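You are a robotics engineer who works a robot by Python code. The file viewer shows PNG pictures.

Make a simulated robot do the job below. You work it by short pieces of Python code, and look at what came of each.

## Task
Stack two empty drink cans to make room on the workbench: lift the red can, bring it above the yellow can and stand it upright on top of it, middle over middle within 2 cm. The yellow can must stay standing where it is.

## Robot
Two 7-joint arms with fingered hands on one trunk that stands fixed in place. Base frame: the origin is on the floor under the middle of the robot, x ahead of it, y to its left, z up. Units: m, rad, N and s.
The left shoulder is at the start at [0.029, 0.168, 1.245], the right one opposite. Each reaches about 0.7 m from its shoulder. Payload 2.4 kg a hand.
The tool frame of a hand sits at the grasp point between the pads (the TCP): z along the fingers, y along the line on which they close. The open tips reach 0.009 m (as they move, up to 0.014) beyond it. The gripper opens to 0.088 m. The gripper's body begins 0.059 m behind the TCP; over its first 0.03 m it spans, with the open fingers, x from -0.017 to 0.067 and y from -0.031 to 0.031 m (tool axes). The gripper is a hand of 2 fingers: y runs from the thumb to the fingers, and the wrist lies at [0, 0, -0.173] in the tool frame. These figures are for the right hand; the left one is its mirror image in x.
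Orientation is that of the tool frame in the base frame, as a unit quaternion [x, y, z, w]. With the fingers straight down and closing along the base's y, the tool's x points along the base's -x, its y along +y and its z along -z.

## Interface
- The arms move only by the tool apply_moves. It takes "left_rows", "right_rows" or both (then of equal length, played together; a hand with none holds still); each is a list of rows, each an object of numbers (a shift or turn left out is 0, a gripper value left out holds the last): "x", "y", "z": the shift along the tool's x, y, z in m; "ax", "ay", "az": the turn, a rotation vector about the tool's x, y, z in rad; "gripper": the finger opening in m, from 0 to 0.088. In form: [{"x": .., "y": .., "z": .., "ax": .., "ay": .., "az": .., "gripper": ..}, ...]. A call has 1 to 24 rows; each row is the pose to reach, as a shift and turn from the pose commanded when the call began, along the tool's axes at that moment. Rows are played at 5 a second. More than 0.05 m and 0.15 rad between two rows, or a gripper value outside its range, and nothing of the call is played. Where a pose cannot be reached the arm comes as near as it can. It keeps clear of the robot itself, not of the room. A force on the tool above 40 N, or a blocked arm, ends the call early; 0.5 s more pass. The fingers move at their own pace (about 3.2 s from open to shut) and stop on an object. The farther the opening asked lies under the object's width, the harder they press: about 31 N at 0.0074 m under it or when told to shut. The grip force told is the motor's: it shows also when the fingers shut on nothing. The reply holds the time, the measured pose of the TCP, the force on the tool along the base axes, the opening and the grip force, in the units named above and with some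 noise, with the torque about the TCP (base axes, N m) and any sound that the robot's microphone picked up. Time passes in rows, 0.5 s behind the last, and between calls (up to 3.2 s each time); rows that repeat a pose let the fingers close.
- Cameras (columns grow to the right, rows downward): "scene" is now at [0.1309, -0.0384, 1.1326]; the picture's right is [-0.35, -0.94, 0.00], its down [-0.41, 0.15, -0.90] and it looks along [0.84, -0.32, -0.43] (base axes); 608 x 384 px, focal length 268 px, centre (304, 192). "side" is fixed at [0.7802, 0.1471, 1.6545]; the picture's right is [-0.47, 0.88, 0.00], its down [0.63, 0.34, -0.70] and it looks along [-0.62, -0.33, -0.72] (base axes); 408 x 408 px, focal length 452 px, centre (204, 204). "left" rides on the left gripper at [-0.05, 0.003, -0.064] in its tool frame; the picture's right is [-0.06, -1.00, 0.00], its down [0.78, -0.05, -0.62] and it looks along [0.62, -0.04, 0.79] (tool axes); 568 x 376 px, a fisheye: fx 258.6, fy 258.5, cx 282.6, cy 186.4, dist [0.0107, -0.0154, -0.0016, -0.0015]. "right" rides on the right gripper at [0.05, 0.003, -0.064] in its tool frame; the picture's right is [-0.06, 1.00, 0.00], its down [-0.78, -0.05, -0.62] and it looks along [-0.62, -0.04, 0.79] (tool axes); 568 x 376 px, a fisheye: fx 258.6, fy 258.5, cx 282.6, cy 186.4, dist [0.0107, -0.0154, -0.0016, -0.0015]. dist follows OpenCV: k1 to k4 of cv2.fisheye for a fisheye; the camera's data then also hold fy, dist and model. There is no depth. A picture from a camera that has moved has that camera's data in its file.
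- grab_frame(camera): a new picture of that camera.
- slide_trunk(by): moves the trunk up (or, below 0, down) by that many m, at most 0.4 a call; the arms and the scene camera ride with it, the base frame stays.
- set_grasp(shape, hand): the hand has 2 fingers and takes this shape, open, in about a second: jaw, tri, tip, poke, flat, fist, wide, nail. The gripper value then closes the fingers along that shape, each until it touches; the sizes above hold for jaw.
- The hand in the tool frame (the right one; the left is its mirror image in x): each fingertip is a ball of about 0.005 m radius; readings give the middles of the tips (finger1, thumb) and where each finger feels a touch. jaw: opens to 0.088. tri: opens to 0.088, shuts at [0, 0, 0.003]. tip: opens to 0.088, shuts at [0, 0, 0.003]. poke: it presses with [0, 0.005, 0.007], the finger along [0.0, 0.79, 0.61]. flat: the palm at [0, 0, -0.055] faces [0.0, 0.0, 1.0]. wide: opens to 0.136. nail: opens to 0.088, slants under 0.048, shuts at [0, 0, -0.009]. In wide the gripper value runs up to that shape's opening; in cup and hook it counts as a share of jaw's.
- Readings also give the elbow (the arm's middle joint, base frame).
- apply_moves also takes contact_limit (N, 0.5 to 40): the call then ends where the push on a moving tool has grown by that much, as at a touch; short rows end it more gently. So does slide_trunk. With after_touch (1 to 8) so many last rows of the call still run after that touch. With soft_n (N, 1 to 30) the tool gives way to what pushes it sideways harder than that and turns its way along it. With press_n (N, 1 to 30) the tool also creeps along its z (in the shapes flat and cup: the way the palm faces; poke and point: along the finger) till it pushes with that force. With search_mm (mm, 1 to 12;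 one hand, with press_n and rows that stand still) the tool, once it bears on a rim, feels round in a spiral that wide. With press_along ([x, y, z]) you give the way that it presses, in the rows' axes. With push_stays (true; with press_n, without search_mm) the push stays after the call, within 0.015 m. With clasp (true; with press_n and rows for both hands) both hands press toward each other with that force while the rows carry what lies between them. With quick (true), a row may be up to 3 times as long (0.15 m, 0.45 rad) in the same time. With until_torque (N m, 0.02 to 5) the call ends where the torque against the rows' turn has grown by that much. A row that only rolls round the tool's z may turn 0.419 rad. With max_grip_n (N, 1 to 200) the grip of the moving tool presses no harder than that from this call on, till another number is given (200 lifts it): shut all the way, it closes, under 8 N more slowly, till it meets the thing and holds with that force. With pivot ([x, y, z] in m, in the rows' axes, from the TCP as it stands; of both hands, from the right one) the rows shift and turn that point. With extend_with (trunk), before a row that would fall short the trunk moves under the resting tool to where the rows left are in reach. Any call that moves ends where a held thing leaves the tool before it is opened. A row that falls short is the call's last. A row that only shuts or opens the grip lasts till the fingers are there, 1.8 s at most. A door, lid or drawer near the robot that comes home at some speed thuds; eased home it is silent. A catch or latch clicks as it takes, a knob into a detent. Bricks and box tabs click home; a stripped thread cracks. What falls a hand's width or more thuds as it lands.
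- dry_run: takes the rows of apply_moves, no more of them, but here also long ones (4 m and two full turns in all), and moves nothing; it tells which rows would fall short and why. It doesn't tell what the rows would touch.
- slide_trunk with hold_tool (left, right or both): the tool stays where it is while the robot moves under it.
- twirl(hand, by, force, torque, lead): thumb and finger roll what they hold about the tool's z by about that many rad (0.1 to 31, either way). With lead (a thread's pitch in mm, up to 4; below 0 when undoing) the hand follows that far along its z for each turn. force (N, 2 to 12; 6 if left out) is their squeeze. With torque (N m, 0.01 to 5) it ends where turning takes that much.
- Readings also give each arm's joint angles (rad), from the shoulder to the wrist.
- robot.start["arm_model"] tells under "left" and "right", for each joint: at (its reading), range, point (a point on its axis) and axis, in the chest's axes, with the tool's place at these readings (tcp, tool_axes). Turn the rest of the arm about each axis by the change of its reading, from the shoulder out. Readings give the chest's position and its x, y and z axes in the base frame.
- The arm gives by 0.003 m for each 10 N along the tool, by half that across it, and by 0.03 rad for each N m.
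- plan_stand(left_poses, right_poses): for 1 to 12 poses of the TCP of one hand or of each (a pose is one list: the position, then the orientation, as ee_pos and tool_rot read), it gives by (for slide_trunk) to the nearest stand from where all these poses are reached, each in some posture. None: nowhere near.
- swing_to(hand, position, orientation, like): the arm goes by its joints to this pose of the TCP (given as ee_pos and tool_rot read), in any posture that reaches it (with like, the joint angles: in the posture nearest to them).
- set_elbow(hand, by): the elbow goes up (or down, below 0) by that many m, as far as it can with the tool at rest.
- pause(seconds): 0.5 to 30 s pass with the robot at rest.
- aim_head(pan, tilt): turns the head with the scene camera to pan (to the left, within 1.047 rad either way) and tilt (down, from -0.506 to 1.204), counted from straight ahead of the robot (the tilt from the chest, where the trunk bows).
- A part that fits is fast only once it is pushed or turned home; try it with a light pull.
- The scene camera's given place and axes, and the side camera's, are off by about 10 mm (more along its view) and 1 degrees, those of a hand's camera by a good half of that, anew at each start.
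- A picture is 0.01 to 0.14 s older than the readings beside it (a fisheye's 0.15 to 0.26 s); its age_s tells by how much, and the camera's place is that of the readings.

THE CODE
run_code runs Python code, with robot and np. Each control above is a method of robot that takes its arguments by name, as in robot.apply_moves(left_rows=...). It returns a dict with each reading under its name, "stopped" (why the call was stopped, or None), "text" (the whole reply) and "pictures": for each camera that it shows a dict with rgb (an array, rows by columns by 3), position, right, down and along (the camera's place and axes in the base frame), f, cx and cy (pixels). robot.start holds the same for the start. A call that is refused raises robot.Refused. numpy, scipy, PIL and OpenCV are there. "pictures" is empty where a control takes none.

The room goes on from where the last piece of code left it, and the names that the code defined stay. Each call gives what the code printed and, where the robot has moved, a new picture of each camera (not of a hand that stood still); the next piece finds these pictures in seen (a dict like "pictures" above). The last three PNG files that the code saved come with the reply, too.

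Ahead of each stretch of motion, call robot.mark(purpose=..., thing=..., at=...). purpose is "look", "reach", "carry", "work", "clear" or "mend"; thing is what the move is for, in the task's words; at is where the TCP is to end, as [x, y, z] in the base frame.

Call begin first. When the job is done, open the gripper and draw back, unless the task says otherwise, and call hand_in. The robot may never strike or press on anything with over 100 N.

Request:
begin()

```text
The code runs in /workdir/runs/start0.
clock: 0.0
left_ee_pos: [0.4127, 0.0363, 1.3282]
left_tool_rot: [0.0, 1.0, 0.001, 0.0]
left_ft_force: [0.3, 0.7, 0.4]
left_torque: [0.01, 0.0, 0.05]
left_gripper_width: 0.0879
left_finger_force: 0.1
left_shape: jaw
left_fingertips: [[0.0001, 0.0487, 0.003], [0.0006, -0.0502, 0.0027]]
left_joint angles: [2.154, 0.234, -1.464, 1.072, -1.185, 2.011, -0.616]
left_elbow: [0.2574, 0.2036, 1.3891]
right_ee_pos: [0.2928, -0.2066, 1.2582]
right_tool_rot: [0.0, 1.0, 0.001, -0.001]
right_ft_force: [0.1, 1.0, 0.1]
right_torque: [0.01, -0.02, 0.02]
right_gripper_width: 0.0881
right_finger_force: 0.1
right_shape: jaw
right_fingertips: [[0.0, 0.0492, 0.0044], [0.0003, -0.0489, 0.0025]]
right_joint angles: [2.028, 1.058, -1.319, 2.023, -1.079, 2.011, 2.676]
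right_elbow: [0.1689, -0.3905, 1.314]
trunk travel left (down, up): [-0.474, 0.376]
chest position: [0.0141, -0.0016, 1.2444]
chest axes: [[0.9992, -0.0004, -0.0404], [0.0004, 1.0, 0.001], [0.0404, -0.001, 0.9992]]
head pan, tilt: [-0.36, 0.443]
at 0 s; pictures: scene, right, left, side
```

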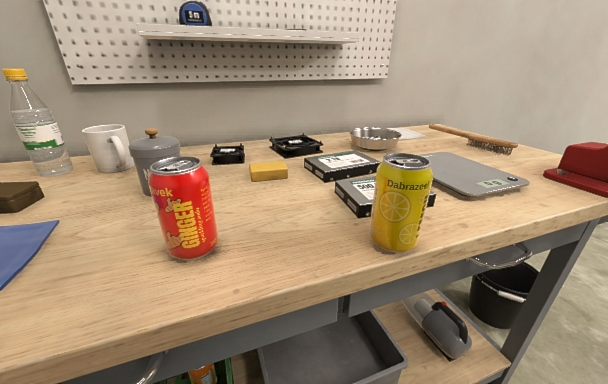

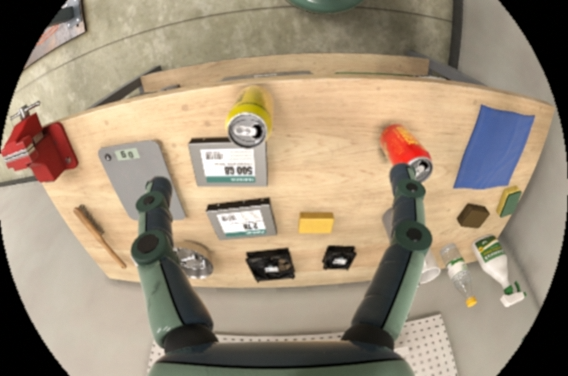

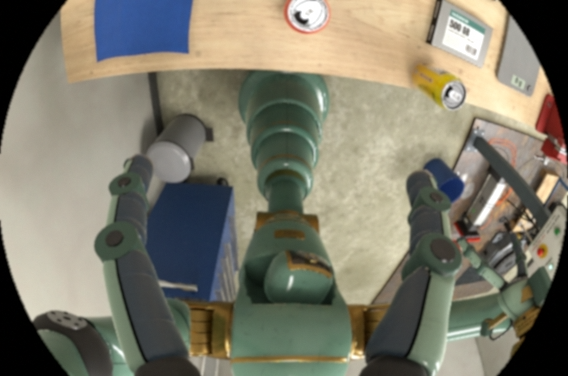

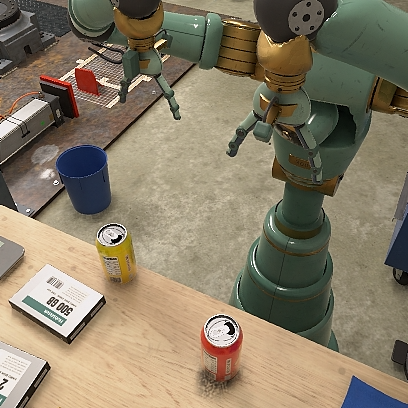

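```python
from PIL import Image
import cv2
S=robot.start
print([k for k in S.keys()])
P=S['pictures']
for k,p in P.items():
    print(k,{a:(b if a!='rgb' else b.shape) for a,b in p.items()})
print(S['arm_model'])
def crop(p,box,name,s=6):
    im=Image.fromarray(p['rgb']).crop(box)
    im=im.resize((im.width*s,im.height*s),Image.BICUBIC); im.save(name)
crop(P['scene'],(130,140,250,280),'a.png',7)
crop(P['scene'],(350,135,470,275),'b.png',7)
crop(P['side'],(80,210,260,400),'c.png',5)
```

```text
['stopped', 'text', 'clock', 'left_ee_pos', 'left_tool_rot', 'left_ft_force', 'left_torque', 'left_gripper_width', 'left_finger_force', 'left_shape', 'left_fingertips', 'left_joint angles', 'left_elbow', 'right_ee_pos', 'right_tool_rot', 'right_ft_force', 'right_torque', 'right_gripper_width', 'right_finger_force', 'right_shape', 'right_fingertips', 'right_joint angles', 'right_elbow', 'trunk travel left (down, up)', 'chest position', 'chest axes', 'head pan, tilt', 'pictures', 'arm_model']
scene {'position': array([ 0.1309, -0.0384,  1.1326]), 'right': array([-3.521e-01, -9.359e-01,  2.000e-04]), 'down': array([-0.405 ,  0.1521, -0.9016]), 'along': array([ 0.8438, -0.3176, -0.4326]), 'f': 268.0, 'cx': 304.0, 'cy': 192.0, 'age_s': 0.11, 'rgb': (384, 608, 3)}
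right {'position': array([ 0.2435, -0.2033,  1.3229]), 'right': array([0.0621, 0.998 , 0.001 ]), 'down': array([ 0.7844, -0.0494,  0.6183]), 'along': array([ 0.6171, -0.0376, -0.786 ]), 'f': 258.6, 'cx': 282.6, 'cy': 186.4, 'fy': 258.5, 'dist': array([ 0.0107, -0.0154, -0.0016, -0.0015]), 'model': 'fisheye', 'age_s': 0.226, 'rgb': (376, 568, 3)}
left {'position': array([0.4636, 0.0393, 1.3907]), 'right': array([ 0.0635, -0.998 , -0.0014]), 'down': array([-0.7827, -0.0506,  0.6202]), 'along': array([-0.6191, -0.0382, -0.7844]), 'f': 258.6, 'cx': 282.6, 'cy': 186.4, 'fy': 258.5, 'dist': array([ 0.0107, -0.0154, -0.0016, -0.0015]), 'model': 'fisheye', 'age_s': 0.204, 'rgb': (376, 568, 3)}
side {'position': array([0.7802, 0.1471, 1.6545]), 'right': array([-0.4705,  0.8824,  0.    ]), 'down': array([ 0.631 ,  0.3364, -0.699 ]), 'along': array([-0.6168, -0.3289, -0.7151]), 'f': 451.9, 'cx': 204.0, 'cy': 204.0, 'age_s': 0.086, 'rgb': (408, 408, 3)}
{'left': {'at': [2.15286, 0.23422, -1.46433, 1.07128, -1.1856, 2.00992, -0.61662], 'range': [[-1.15192, 2.96706], [-0.40143, 2.56563], [-2.56563, 2.56563], [0.03491, 2.51327], [-2.86234, 2.86234], [-2.00713, 2.00713], [-3.00197, 3.00197]], 'point': [[0.0159, 0.105, 0.0002], [0.0159, 0.1691, 0.0001], [0.0817, 0.1879, 0.0437], [0.2388, 0.2054, 0.1514], [0.297, 0.1648, 0.1972], [0.3828, 0.0396, 0.2732], [0.3851, 0.0396, 0.2183]], 'axis': [[0.0, -1.0, 0.001], [-0.5526, 0.0009, 0.8335], [-0.8107, -0.2325, -0.5373], [0.57, -0.1041, -0.815], [-0.5056, 0.7375, -0.4478], [0.8144, 0.5793, 0.0346], [-0.043, 0.0008, 0.9991]], 'slides': [False, False, False, False, False, False, False], 'tcp': [0.3902, 0.0395, 0.1003], 'tool_axes': [[-0.9991, -0.0012, -0.043], [-0.0012, 1.0, -0.0008], [0.043, -0.0008, -0.9991]]}, 'right': {'at': [2.0286, 1.05784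, -1.31964, 2.02301, -1.07774, 2.01044, 2.67559], 'range': [[-1.15192, 2.96706], [-0.40143, 2.56563], [-2.56563, 2.56563], [0.03491, 2.51327], [-2.86234, 2.86234], [-2.00713, 2.00713], [-3.00197, 3.00197]], 'point': [[0.0159, -0.1025, 0.0004], [0.0159, -0.1666, 0.0005], [0.0515, -0.2372, 0.0182], [0.1525, -0.389, 0.0761], [0.2021, -0.3402, 0.124], [0.268, -0.203, 0.199], [0.2704, -0.203, 0.144]], 'axis': [[0.0, -1.0, 0.001], [0.4449, -0.0009, -0.8956], [0.4395, -0.8711, 0.2192], [-0.6248, -0.1211, 0.7713], [0.3884, 0.8088, 0.4417], [-0.8924, 0.4497, -0.0386], [0.0427, -0.0011, -0.9991]], 'slides': [False, False, False, False, False, False, False], 'tcp': [0.2754, -0.2032, 0.026], 'tool_axes': [[-0.9991, 0.0004, -0.0427], [0.0004, 1.0, -0.0011], [0.0427, -0.0011, -0.9991]]}}
at 0 s; pictures: a.png, b.png, c.png
```

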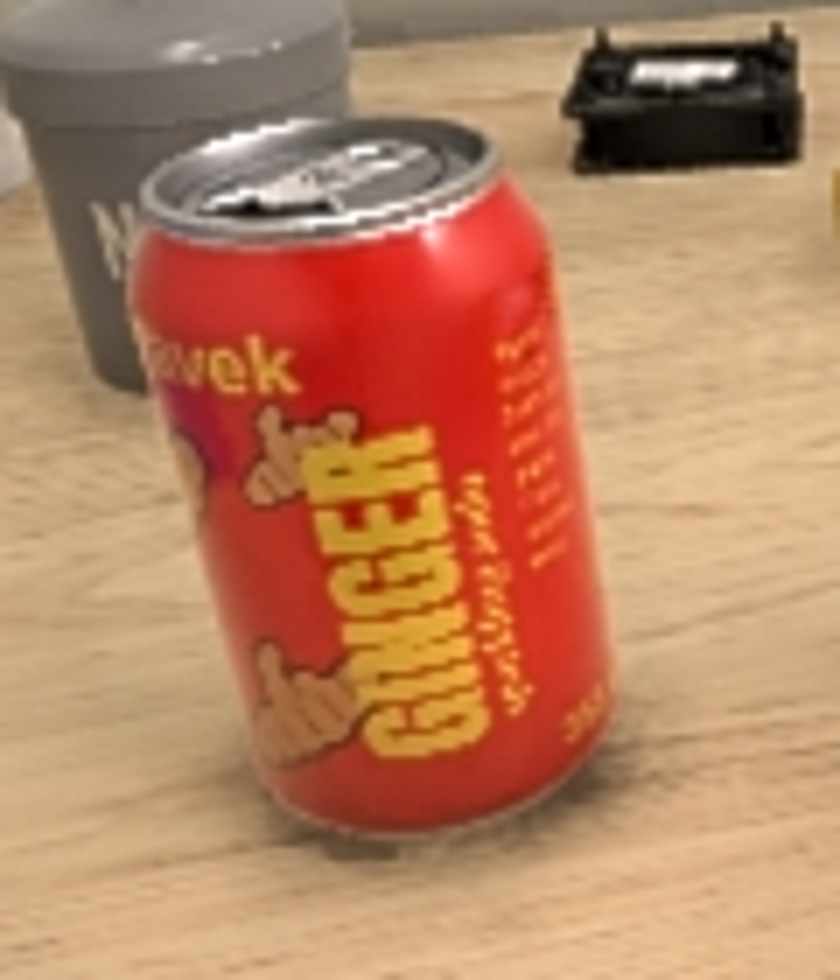

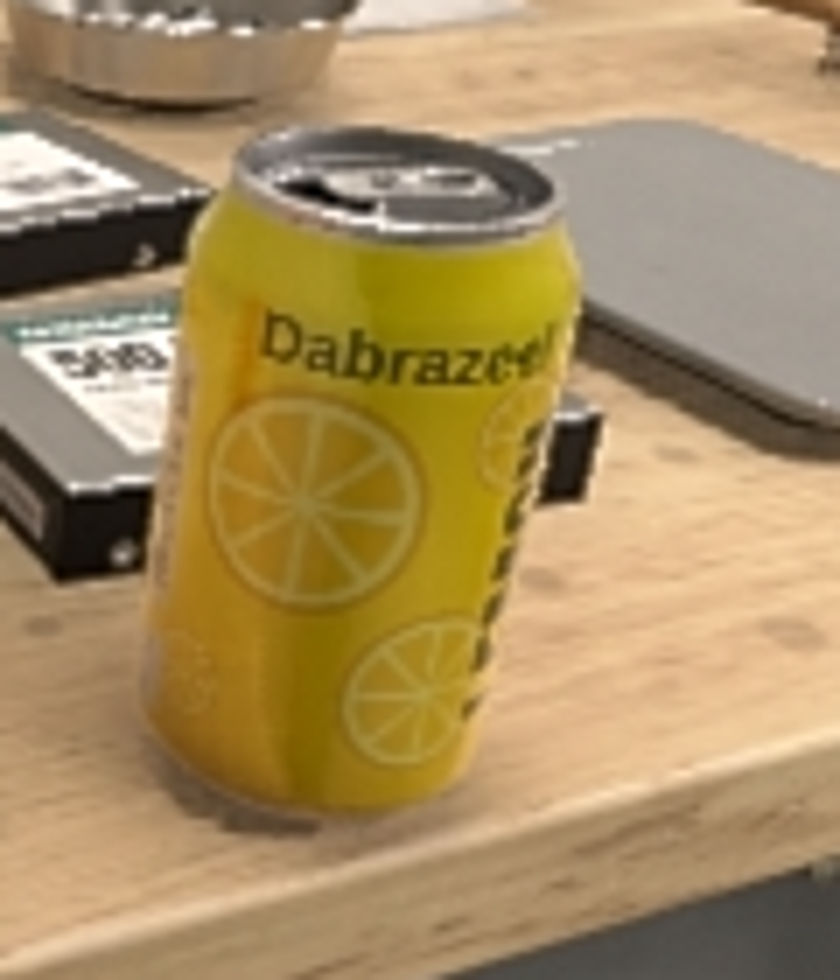

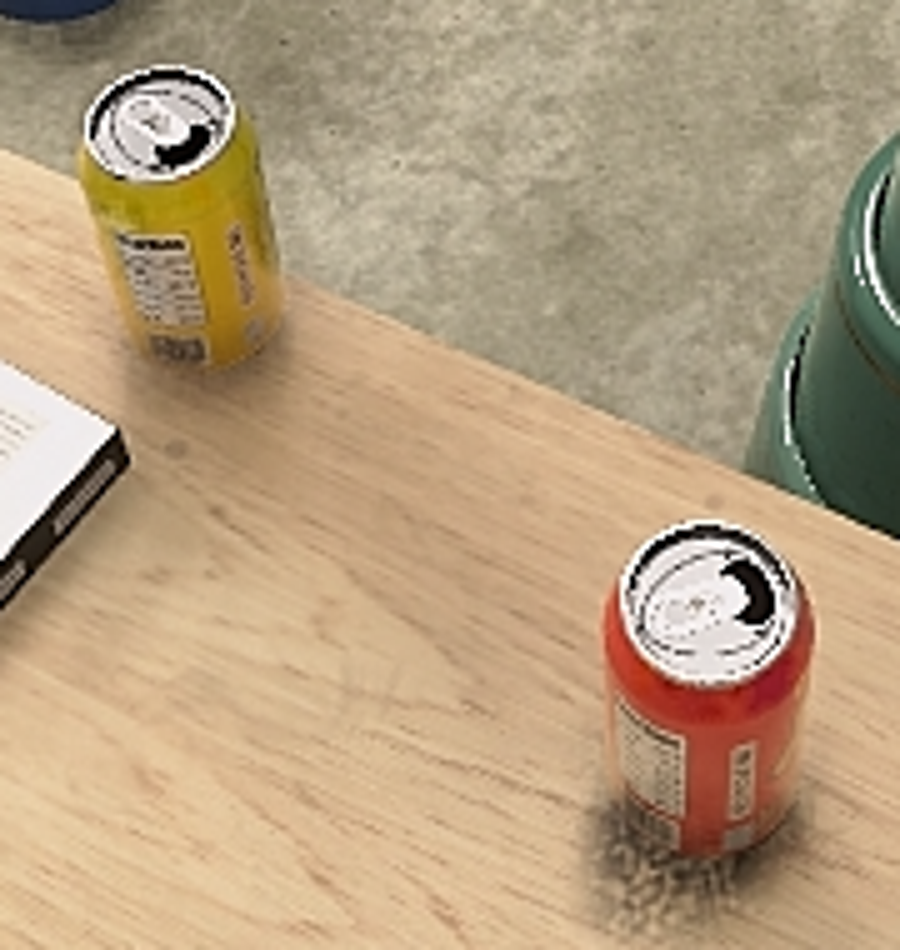

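```python
def ray(p,u,v):
    if p.get('model')=='fisheye':
        K=np.array([[p['f'],0,p['cx']],[0,p['fy'],p['cy']],[0,0,1.]])
        x,y=cv2.fisheye.undistortPoints(np.array([[[u,v]]],float),K,np.array(p['dist'],float))[0,0]
    else:
        x,y=(u-p['cx'])/p['f'],(v-p['cy'])/p['f']
    d=x*np.array(p['right'])+y*np.array(p['down'])+np.array(p['along'])
    return np.array(p['position']),d/np.linalg.norm(d)
def proj(p,X):
    X=np.atleast_2d(X)-np.array(p['position'])
    c=np.stack([X@p['right'],X@p['down'],X@p['along']],1)
    if p.get('model')=='fisheye':
        r=np.hypot(c[:,0],c[:,1]); th=np.arctan2(r,c[:,2]); k=p['dist']
        td=th*(1+k[0]*th**2+k[1]*th**4+k[2]*th**6+k[3]*th**8)
        return np.stack([p['cx']+p['f']*td*c[:,0]/r,p['cy']+p['fy']*td*c[:,1]/r],1)
    return np.stack([p['cx']+p['f']*c[:,0]/c[:,2],p['cy']+p['f']*c[:,1]/c[:,2]],1)
def tri(rs):
    A=np.zeros((3,3));b=np.zeros(3)
    for o,d in rs:
        M=np.eye(3)-np.outer(d,d);A+=M;b+=M@o
    X=np.linalg.solve(A,b)
    return X,[np.round((np.eye(3)-np.outer(d,d))@(o-X),4) for o,d in rs]
red={'scene':(130+321/7-.5,140+177/7-.5),'side':(80+709/5-.5,210+603/5-.5),'right':(421,168),'left':(307,12)}
yel={'scene':(350+399/7-.5,135+181/7-.5),'side':(80+161/5-.5,210+123/5-.5),'right':(246.5,130),'left':(453,95)}
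for c in (red,yel):
    print(tri([ray(P[k],*c[k]) for k in c]))
    print(tri([ray(P[k],*c[k]) for k in ('scene','side')]))
crop(P['right'],(205,70,295,160),'a.png',10)
crop(P['right'],(365,110,455,200),'b.png',10)
crop(P['left'],(270,0,480,120),'c.png',6)
```

```text
(array([0.46380931, 0.0036443 , 1.02078642]), [array([ 0.0017, -0.0052,  0.0035]), array([-0.0027,  0.0035,  0.0006]), array([-0.0032, -0.0023, -0.0038]), array([ 0.0042,  0.004 , -0.0003])])
(array([0.46292513, 0.00293865, 1.02423134]), [array([ 0.0007, -0.0047,  0.0007]), array([-0.0007,  0.0047, -0.0007])])
(array([ 0.38228034, -0.25862934,  1.0219612 ]), [array([-0.0041, -0.0064,  0.0041]), array([-0.    ,  0.0011, -0.0007]), array([0.0019, 0.0004, 0.0008]), array([ 0.0022,  0.0048, -0.0043])])
(array([ 0.37975386, -0.2616591 ,  1.02300893]), [array([-0.0016, -0.0032,  0.0031]), array([ 0.0016,  0.0032, -0.0031])])
at 0 s; pictures: a.png, b.png, c.png
```

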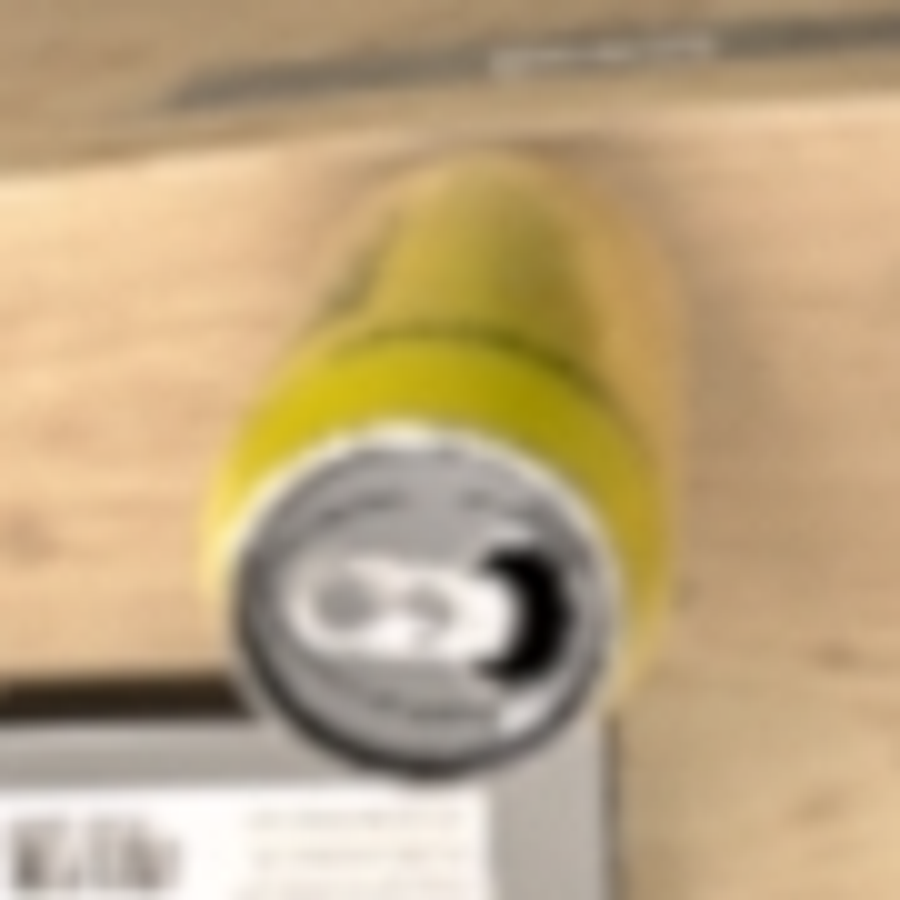

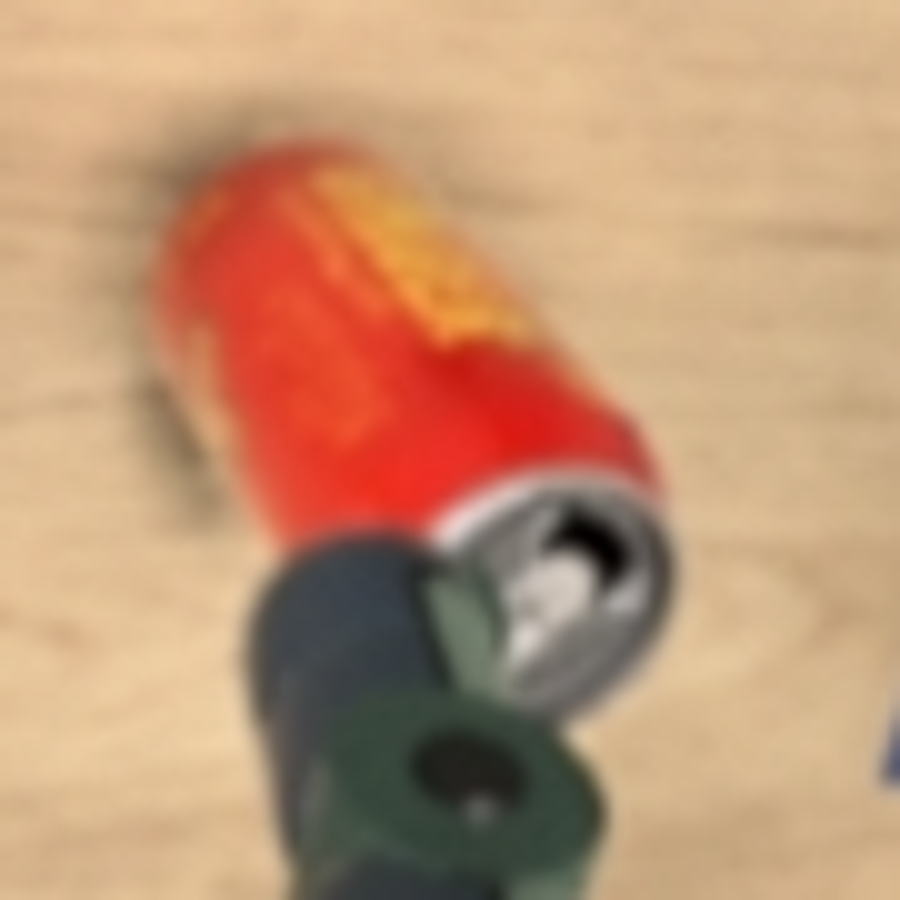

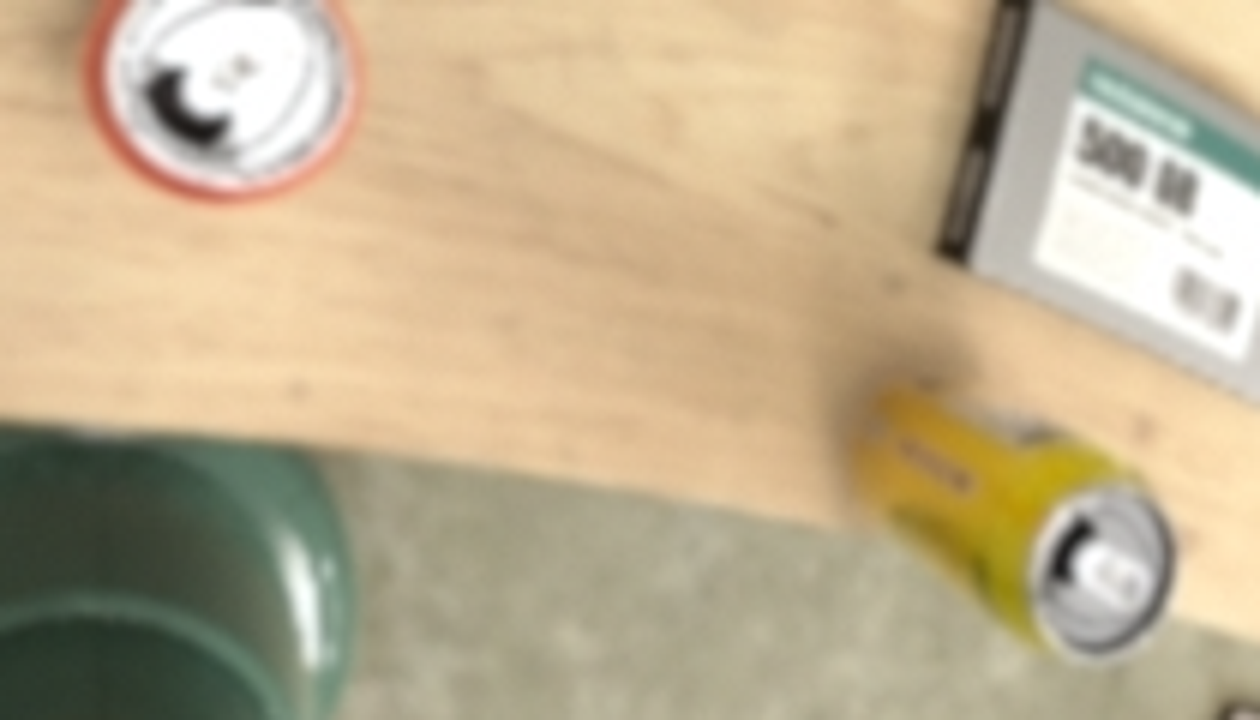

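```python
from scipy.spatial.transform import Rotation as R
from scipy.optimize import least_squares
from PIL import ImageDraw
def circ(c,r,z,n=72):
    a=np.linspace(0,2*np.pi,n); return np.stack([c[0]+r*np.cos(a),c[1]+r*np.sin(a),np.full(n,z)],1)
def over(p,box,tops,s=6,pts=()):
    im=Image.fromarray(p['rgb']).crop(box); im=im.resize((im.width*s,im.height*s),Image.BICUBIC); d=ImageDraw.Draw(im)
    for t in tops:
        for r,dz in ((.027,0),(.033,-.017),(.033,-.113),(.024,-.122)):
            uv=(proj(p,circ(t,r,t[2]+dz))+.5-np.array(box[:2]))*s
            d.line([tuple(x) for x in uv],fill=(0,255,255),width=1)
    for X in pts:
        u,v=(proj(p,X)[0]+.5-np.array(box[:2]))*s; d.ellipse([u-3,v-3,u+3,v+3],fill=(255,0,255))
    return im
def hcat(ims,name):
    W=sum(i.width for i in ims);H=max(i.height for i in ims);o=Image.new('RGB',(W,H));x=0
    for i in ims:o.paste(i,(x,0));x+=i.width
    o.save(name)
def atz(p,u,v,z):
    o,d=ray(p,u,v);return o+d*(z-o[2])/d[2]
def tips(r,h):
    Rm=R.from_quat(r[h+'_tool_rot']);return [np.array(r[h+'_ee_pos'])+Rm.apply(t) for t in r[h+'_fingertips']]
tr=atz(P['scene'],*red['scene'],1.025);ty=atz(P['scene'],*yel['scene'],1.025);print(tr,ty)
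hcat([over(P['scene'],(130,140,250,280),[tr]),over(P['scene'],(350,135,470,275),[ty])],'a.png')
tr=atz(P['side'],*red['side'],1.022);ty=atz(P['side'],*yel['side'],1.022);print(tr,ty)
hcat([over(P['side'],(80,210,260,400),[tr,ty],5)],'b.png')
over(P['side'],(100,40,340,200),[],5,tips(S,'left')+tips(S,'right')).save('c.png')
R0=R.from_quat([0,1,0,0])
def rows_from(p0,Rc,pts,Rs=None,g=None):
    out=[]
    for i,q in enumerate(pts):
        d=Rc.inv().apply(np.array(q)-p0); a=(Rc.inv()*(Rs[i] if Rs is not None else Rc)).as_rotvec()
        r=dict(x=float(d[0]),y=float(d[1]),z=float(d[2]),ax=float(a[0]),ay=float(a[1]),az=float(a[2]))
        if g is not None: r['gripper']=float(g[i] if np.ndim(g) else g)
        out.append(r)
    return out
p0=np.array(S['right_ee_pos']);Rc=R.from_quat(S['right_tool_rot'])
pts=[(.38,-.13,1.12),(.44,-.04,1.06),(.464,.004,1.05),(.464,.004,.995),(.464,.0,1.03),(.44,-.07,1.10),(.41,-.16,1.14),(.382,-.259,1.14),(.382,-.259,1.115),(.382,-.259,1.19),(.33,-.27,1.23)]
print(robot.dry_run(right_rows=rows_from(p0,Rc,pts))['text'])
```

```text
[ 0.46332351 -0.00175024  1.025     ] [ 0.38068645 -0.26724928  1.025     ]
[0.46140695 0.00724433 1.022     ] [ 0.38269948 -0.25708603  1.022     ]
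every row is in reach
right fingertips at the last pose, as now bent (base frame): [[0.33, -0.219, 1.227], [0.33, -0.317, 1.228]]
at 0 s; pictures: scene, side, a.png, b.png, c.png
```

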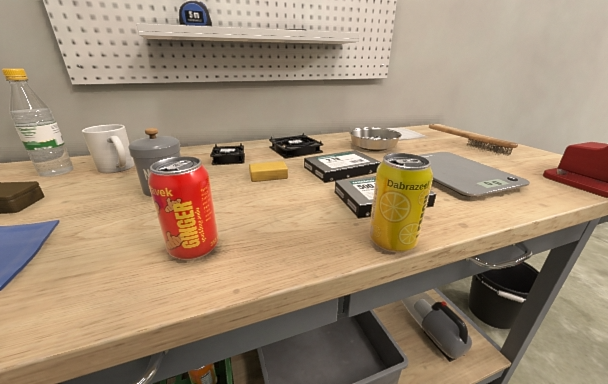

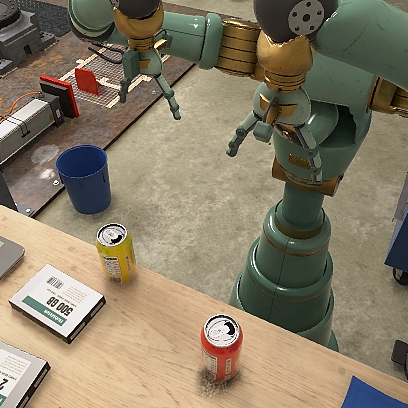

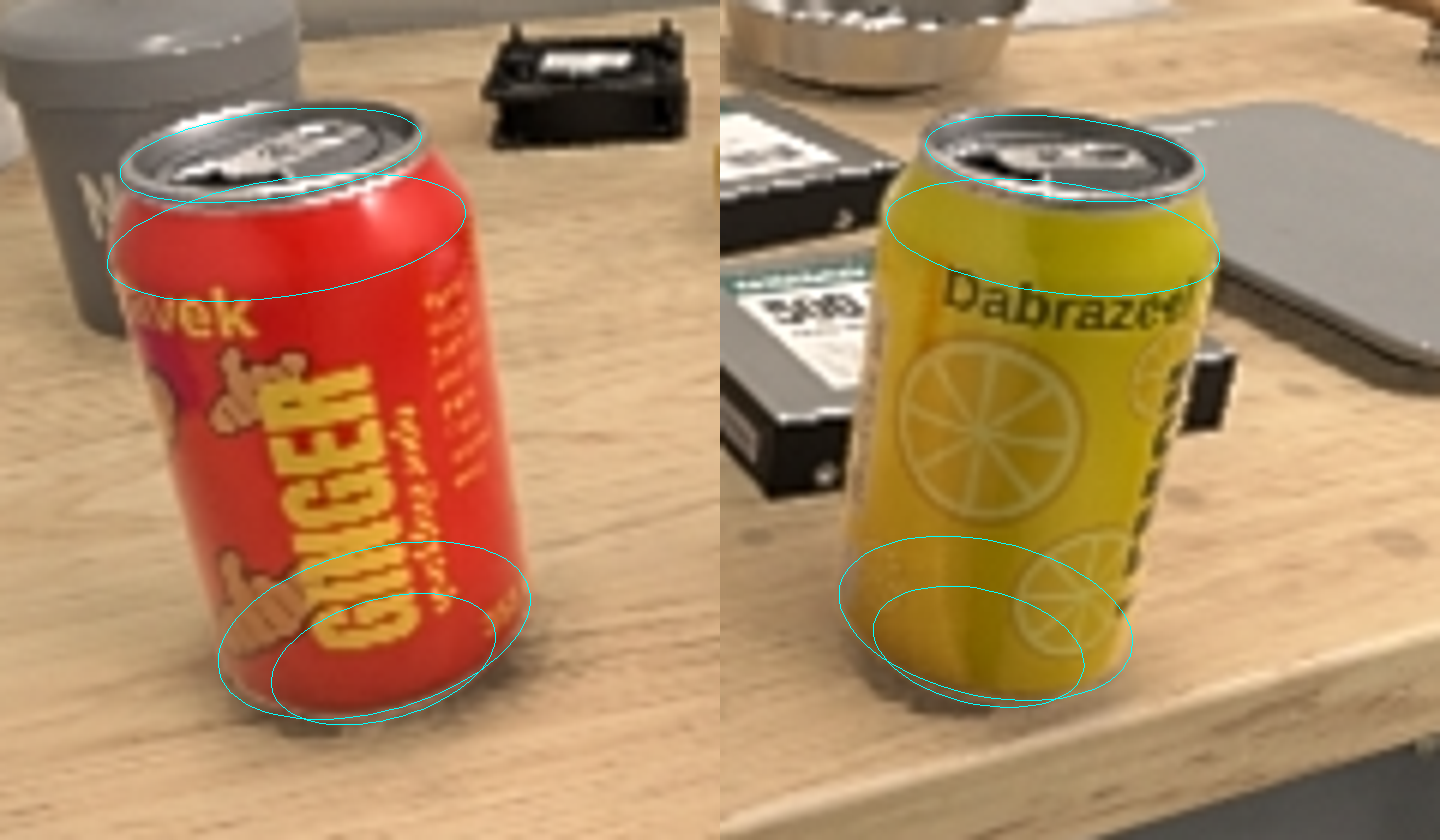

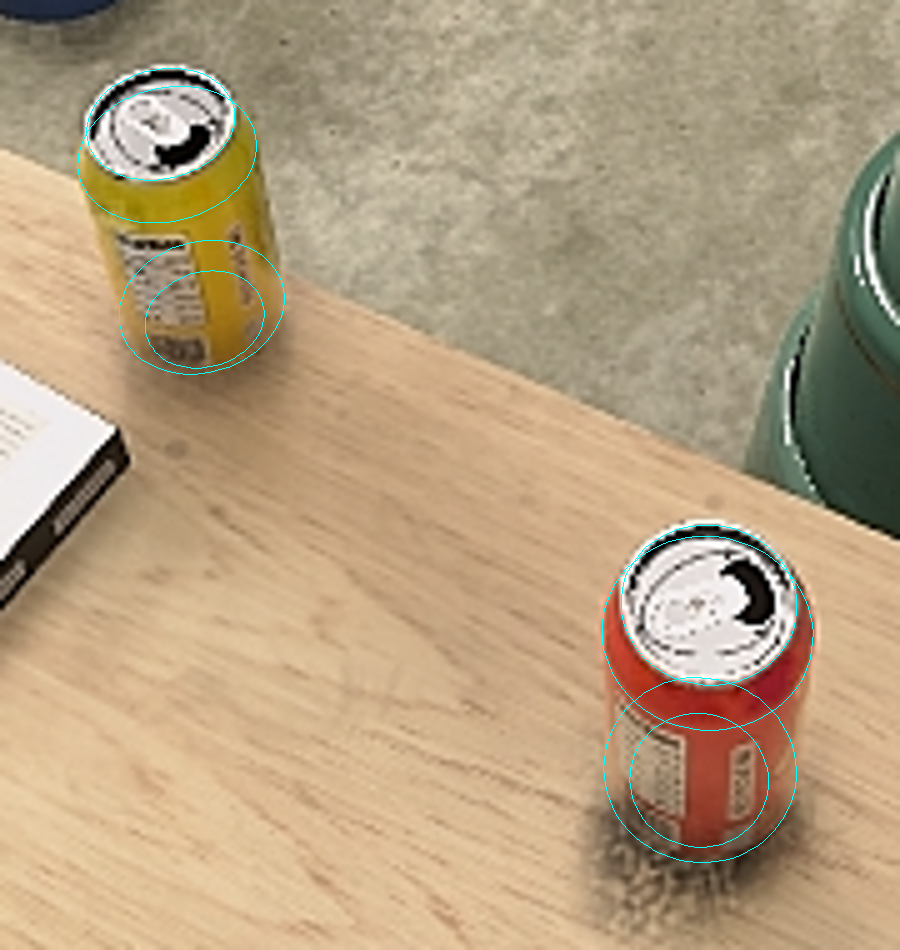

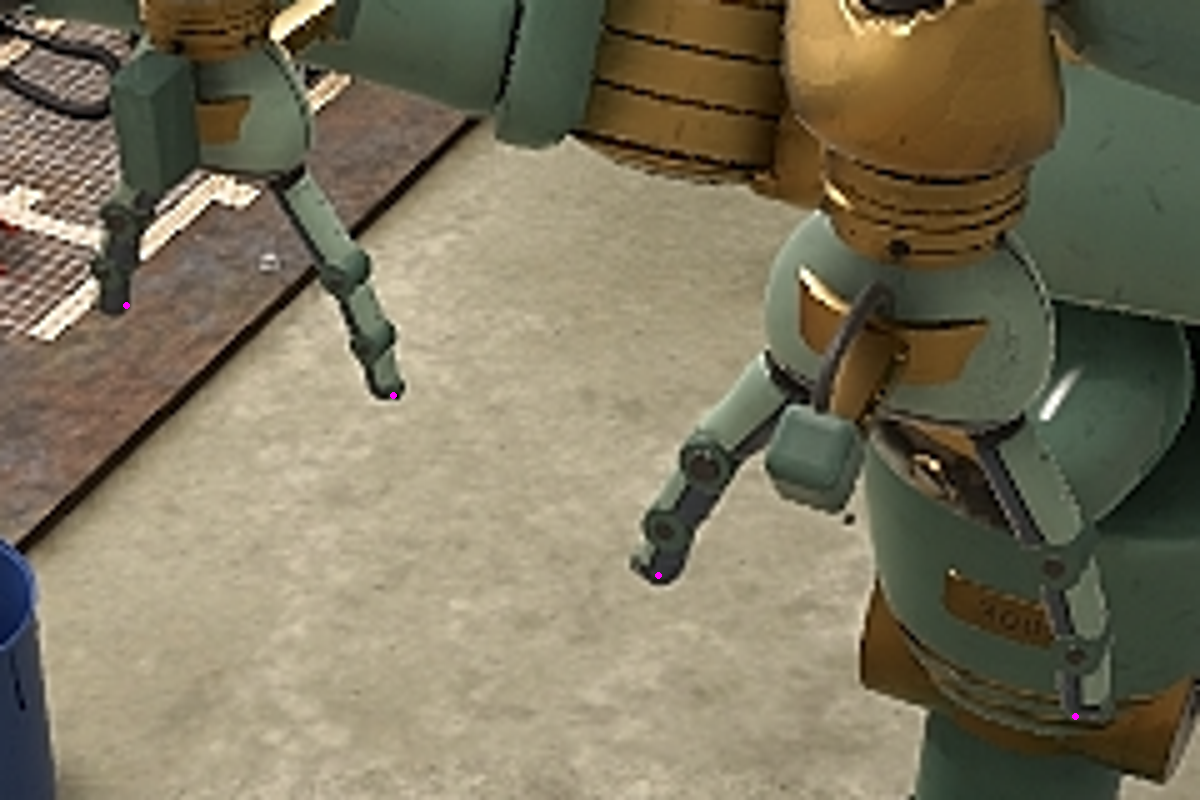

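```python
from math import comb
def bez(C,n,ease=True):
    C=np.array(C,float);m=len(C)-1
    t=np.linspace(0,1,600);B=sum(comb(m,i)*((1-t)**(m-i)*t**i)[:,None]*C[i] for i in range(m+1))
    L=np.r_[0,np.cumsum(np.linalg.norm(np.diff(B,axis=0),axis=1))]
    u=np.arange(1,n+1)/n
    if ease:u=u*u*(3-2*u)
    return np.stack([np.interp(u*L[-1],L,B[:,k]) for k in range(3)],1)
tgt=np.array([.463,.005,1.048])
pts=bez([p0,(.35,-.15,1.12),(.43,-.04,1.06),tgt],14)
rows=rows_from(p0,Rc,pts,[R0]*len(pts),0.088)
d=robot.dry_run(right_rows=rows);print(d['text'])
if 'every row' in d['text']:
    robot.mark(purpose='reach',thing='red can',at=[.463,.005,.993])
    r=robot.apply_moves(right_rows=rows);print(r['text']);cmd=tgt.copy()
```

```text
every row is in reach
right fingertips at the last pose, as now bent (base frame): [[0.463, 0.056, 1.045], [0.463, -0.042, 1.046]]
clock: 3.8
left_ee_pos: [0.4121, 0.0373, 1.3293]
left_tool_rot: [0.0, 1.0, 0.001, -0.001]
left_ft_force: [-0.2, -0.1, -0.5]
left_torque: [0.02, 0.02, 0.01]
left_gripper_width: 0.0879
left_finger_force: 0.0
left_shape: jaw
left_fingertips: [[0.0001, 0.0487, 0.003], [0.0006, -0.0502, 0.0027]]
left_joint angles: [2.154, 0.234, -1.464, 1.075, -1.183, 2.011, -0.613]
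left_elbow: [0.2574, 0.2036, 1.3891]
right_ee_pos: [0.4626, 0.0072, 1.0489]
right_tool_rot: [0.0, 1.0, -0.002, 0.001]
right_ft_force: [0.0, 0.2, 0.6]
right_torque: [0.0, -0.04, 0.01]
right_gripper_width: 0.0881
right_finger_force: 0.0
right_shape: jaw
right_fingertips: [[0.0, 0.0492, 0.0044], [-0.0002, -0.0502, 0.0031]]
right_joint angles: [1.651, 0.171, -1.733, 1.178, -1.478, 1.443, 2.569]
right_elbow: [0.3007, -0.188, 1.2498]
right joints allow a turn about the tool's z of: [0.524, -5.411]
trunk travel left (down, up): [-0.474, 0.376]
chest position: [0.0135, 0.0007, 1.2448]
chest axes: [[0.9992, 0.0, -0.0411], [0.0, 1.0, -0.0001], [0.0411, 0.0001, 0.9992]]
head pan, tilt: [-0.36, 0.443]
at 4 s; pictures: scene, right, side
```

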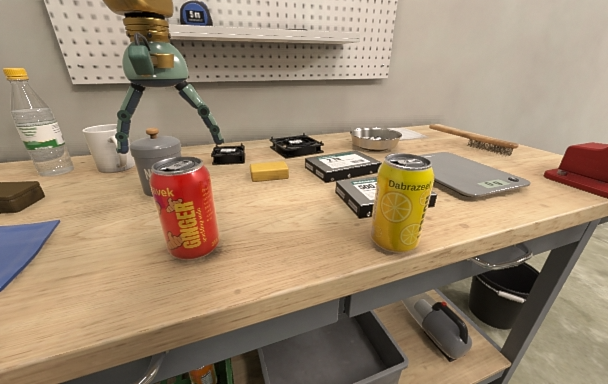

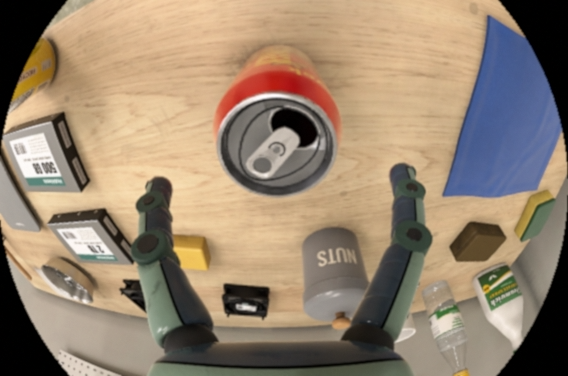

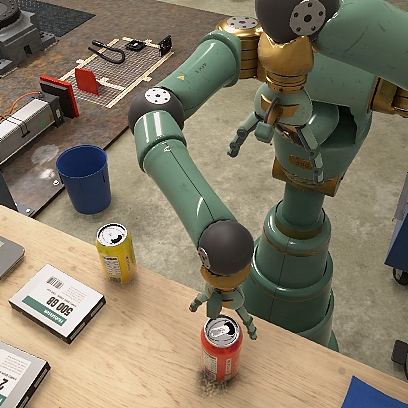

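```python
P1=dict(seen); r1=r
p=P1['right']; print({k:v for k,v in p.items() if k!='rgb'})
over(p,(190,40,370,210),[(.463,.005,1.022)],6).save('a.png')
over(p,(120,140,450,260),[],4,tips(r,'right')).save('b.png')
hcat([over(P1['scene'],(100,90,250,220),[(.463,.005,1.022)],6,tips(r,'right')),over(P1['side'],(175,270,275,400),[(.463,.005,1.022)],6,tips(r,'right'))],'c.png')
```

```text
{'position': array([0.4124, 0.0085, 1.112 ]), 'right': array([ 0.0617,  0.9981, -0.0017]), 'down': array([ 0.7824, -0.0473,  0.621 ]), 'along': array([ 0.6197, -0.0396, -0.7838]), 'f': 258.6, 'cx': 282.6, 'cy': 186.4, 'fy': 258.5, 'dist': array([ 0.0107, -0.0154, -0.0016, -0.0015]), 'model': 'fisheye', 'age_s': 0.242}
at 4 s; pictures: a.png, b.png, c.png
```

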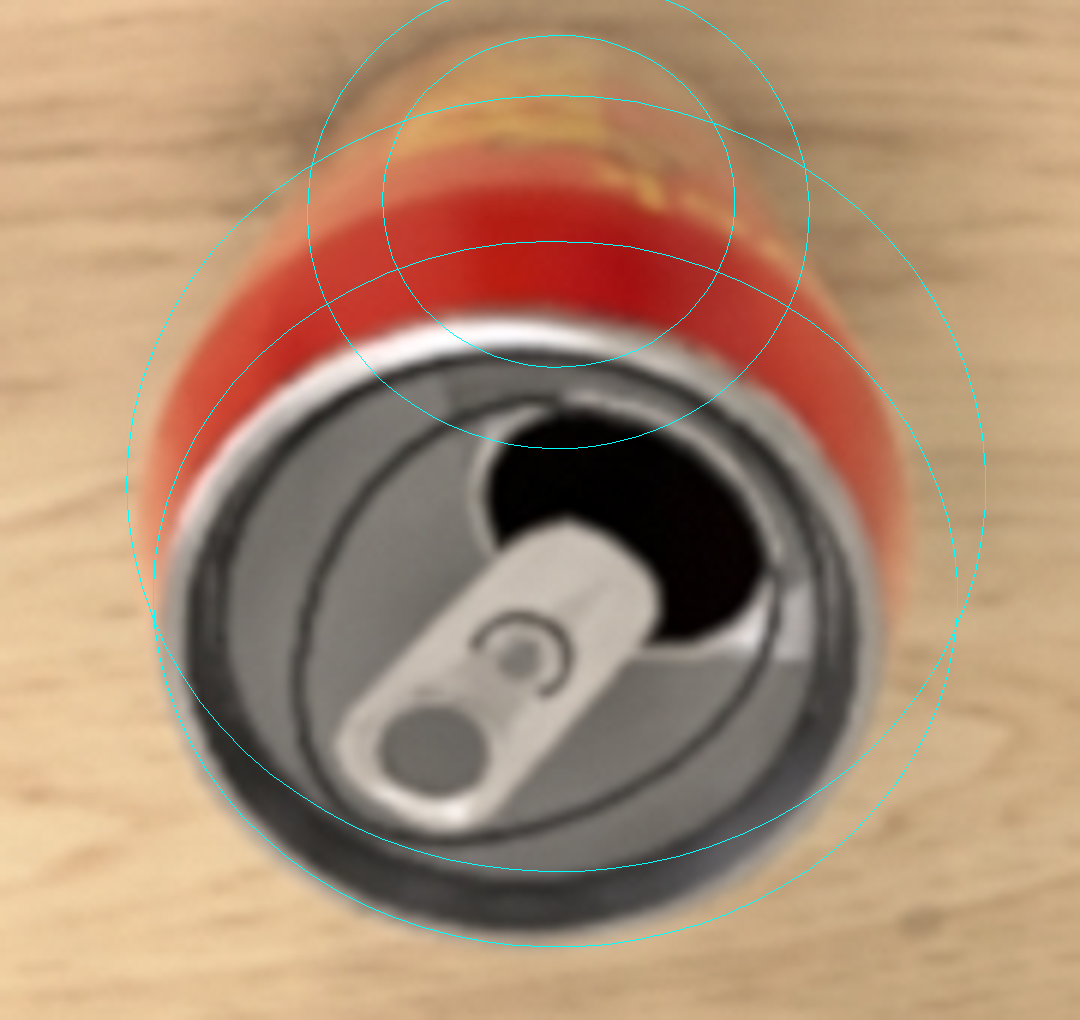

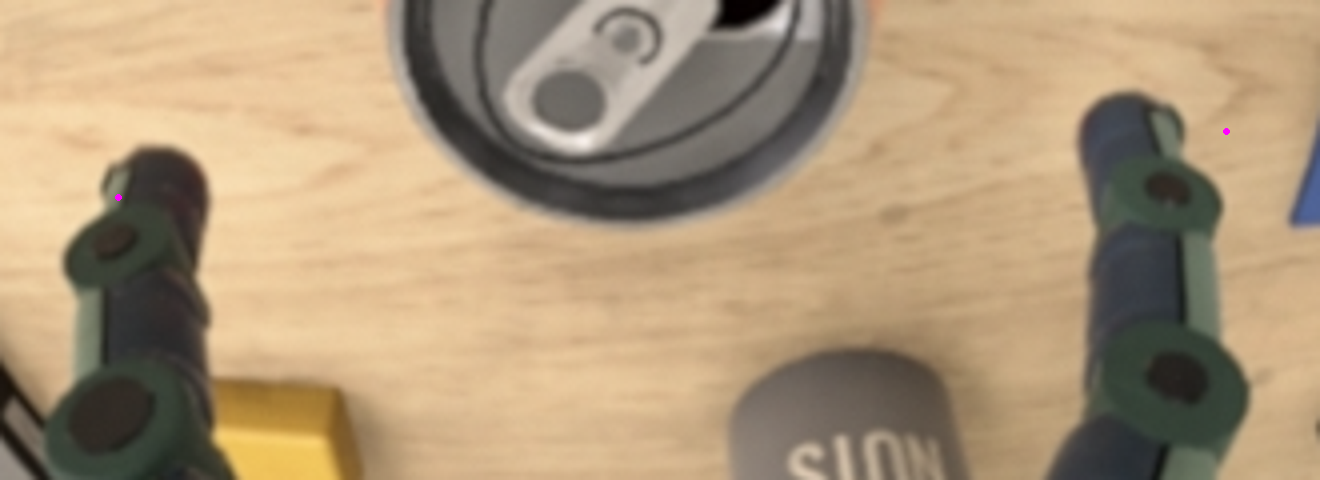

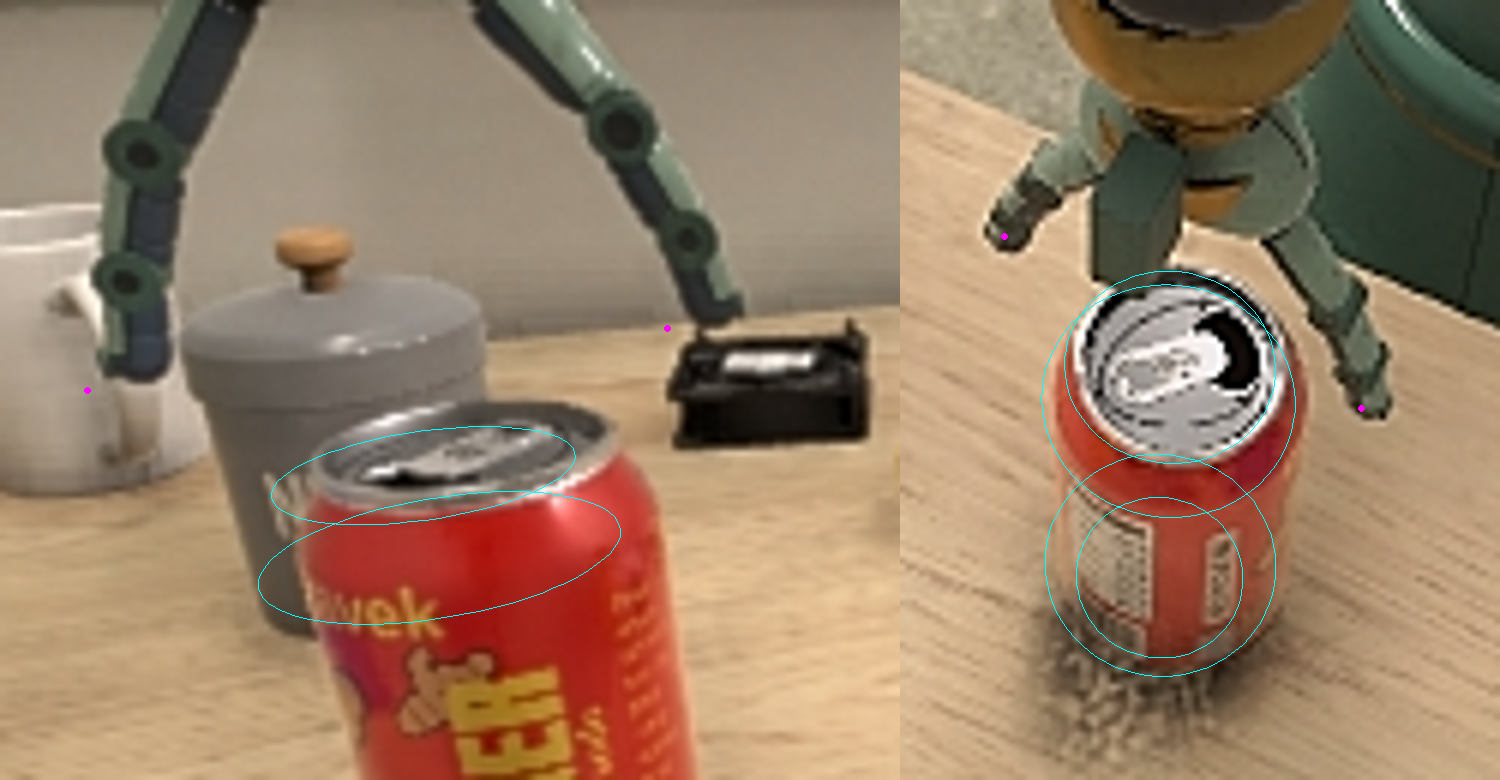

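```python
def uvc(box,s,L): return np.array(L,float)/s+np.array(box)-.5
def adj(p,x):
    M=np.stack([p['right'],p['down'],p['along']],1);M2=M@R.from_rotvec(x[3:]).as_matrix()
    q=dict(p);q['position']=np.array(p['position'])+M@x[:3];q['right'],q['down'],q['along']=M2.T;return q
rim1=uvc((190,40),6,[(510,312),(350,345),(240,430),(180,530),(158,630),(180,750),(270,865),(400,930),(530,945),(680,912),(800,820),(870,710),(887,620),(860,510),(780,405),(660,335)])
rimY0=uvc((205,70),10,[(410,418),(280,470),(222,590),(270,720),(420,785),(570,730),(625,610),(560,475)])
red['right']=tuple(uvc((365,110),10,[(548,597)])[0]);red['left']=tuple(uvc((270,0),1280/210,[(230,72)])[0])
yel['left']=tuple(uvc((270,0),1280/210,[(1105,572)])[0])
red['left']=tuple(uvc((270,0),6,[(230,72)])[0]);yel['left']=tuple(uvc((270,0),6,[(1105,572)])[0])
known=[('right',P1['right'],tips(r1,'right'),uvc((120,140),4,[(1125,137),(163,190)]),2.5),
('scene',P1['scene'],tips(r1,'right'),uvc((100,90),6,[(142,356),(709,300)]),1.),
('side',P1['side'],tips(r1,'right'),uvc((175,270),6,[(468,402),(112,235)]),1.),
('side',P['side'],tips(S,'right')+tips(S,'left'),uvc((100,40),5,[(385,386),(116,300),(1080,708),(662,566)]),1.5)]
names=['scene','side','right','left']
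def rimres(p,uv,c,rad):
    return np.array([np.linalg.norm(atz(p,u,v,c[2])[:2]-c[:2])-rad for u,v in uv])
def res(x):
    C={n:x[6*i:6*i+6] for i,n in enumerate(names)};tr=x[24:27];ty=x[27:30];rad=x[30];e=[]
    for n in names:
        k=1 if n in('scene','side') else .6
        e+=list(C[n]/(k*np.array([.006,.006,.012,.012,.012,.012])))
        e+=list((proj(adj(P[n],C[n]),tr)[0]-red[n])/.8)
        if n!='right':e+=list((proj(adj(P[n],C[n]),ty)[0]-yel[n])/.8)
    for n,p,X,uv,s in known:e+=list(((proj(adj(p,C[n]),np.array(X))-uv)/s).ravel())
    e+=list(rimres(adj(P1['right'],C['right']),rim1,tr,rad)/.001)
    e+=list(rimres(adj(P['right'],C['right']),rimY0,ty,rad)/.002)
    e+=[(rad-.0273)/.0007,(tr[2]-ty[2])/.002]
    return np.array(e)
x0=np.r_[np.zeros(24),.463,.005,1.022,.382,-.259,1.022,.027]
o=least_squares(res,x0,x_scale=.01);X=o.x
np.set_printoptions(precision=4,suppress=True)
print(X[:24].reshape(4,6),X[24:],o.cost);print(np.sqrt(np.diag(np.linalg.inv(o.jac.T@o.jac)))[24:]);print(o.fun.round(1))
CAL={n:X[6*i:6*i+6] for i,n in enumerate(names)};TR=X[24:27];TY=X[27:30]
over(adj(P1['right'],CAL['right']),(120,30,450,260),[TR],4,tips(r1,'right')).save('a.png')
hcat([over(adj(P1['scene'],CAL['scene']),(100,90,250,280),[TR],5,tips(r1,'right')),over(adj(P1['side'],CAL['side']),(175,270,275,400),[TR],6,tips(r1,'right'))],'c.png')
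```

```text
[[-0.0049  0.0039  0.0017 -0.002  -0.0113 -0.005 ]
 [-0.0015 -0.0006  0.004  -0.0034  0.0024  0.0091]
 [ 0.0041 -0.0003 -0.0136 -0.0023 -0.0039  0.0074]
 [-0.0002  0.0035  0.001  -0.0052  0.0047 -0.0022]] [ 0.4631  0.006   1.0214  0.382  -0.2565  1.0213  0.0277] 12.068320741514485
[0.0009 0.0006 0.001  0.0014 0.0014 0.0016 0.0004]
[-0.8  0.6  0.1 -0.2 -0.9 -0.4  0.9 -0.9 -0.3  0.  -0.2 -0.1  0.3 -0.3
  0.2  0.8 -0.2  0.1  0.1 -0.1  1.1 -0.1 -1.9 -0.3 -0.5  1.  -0.5  0.8
 -0.1  1.   0.1 -0.7  0.7 -0.3 -0.4  0.5  0.6 -0.2  0.2 -0.2 -1.1  1.1
 -1.1  0.8  0.2  0.4  0.2  0.1 -0.4 -0.2  0.4  0.3  0.4  0.   0.1 -0.3
 -0.4  0.1  0.   0.2 -0.2 -0.4 -0.   0.6  0.9  0.6  0.2 -0.1 -0.8 -0.2
  0.2  0.2  0.2  0.2 -0.2 -0.4 -0.3  0.2  0.  -0.2 -0.2 -0.3  0.5  0. ]
at 4 s; pictures: a.png, c.png
```

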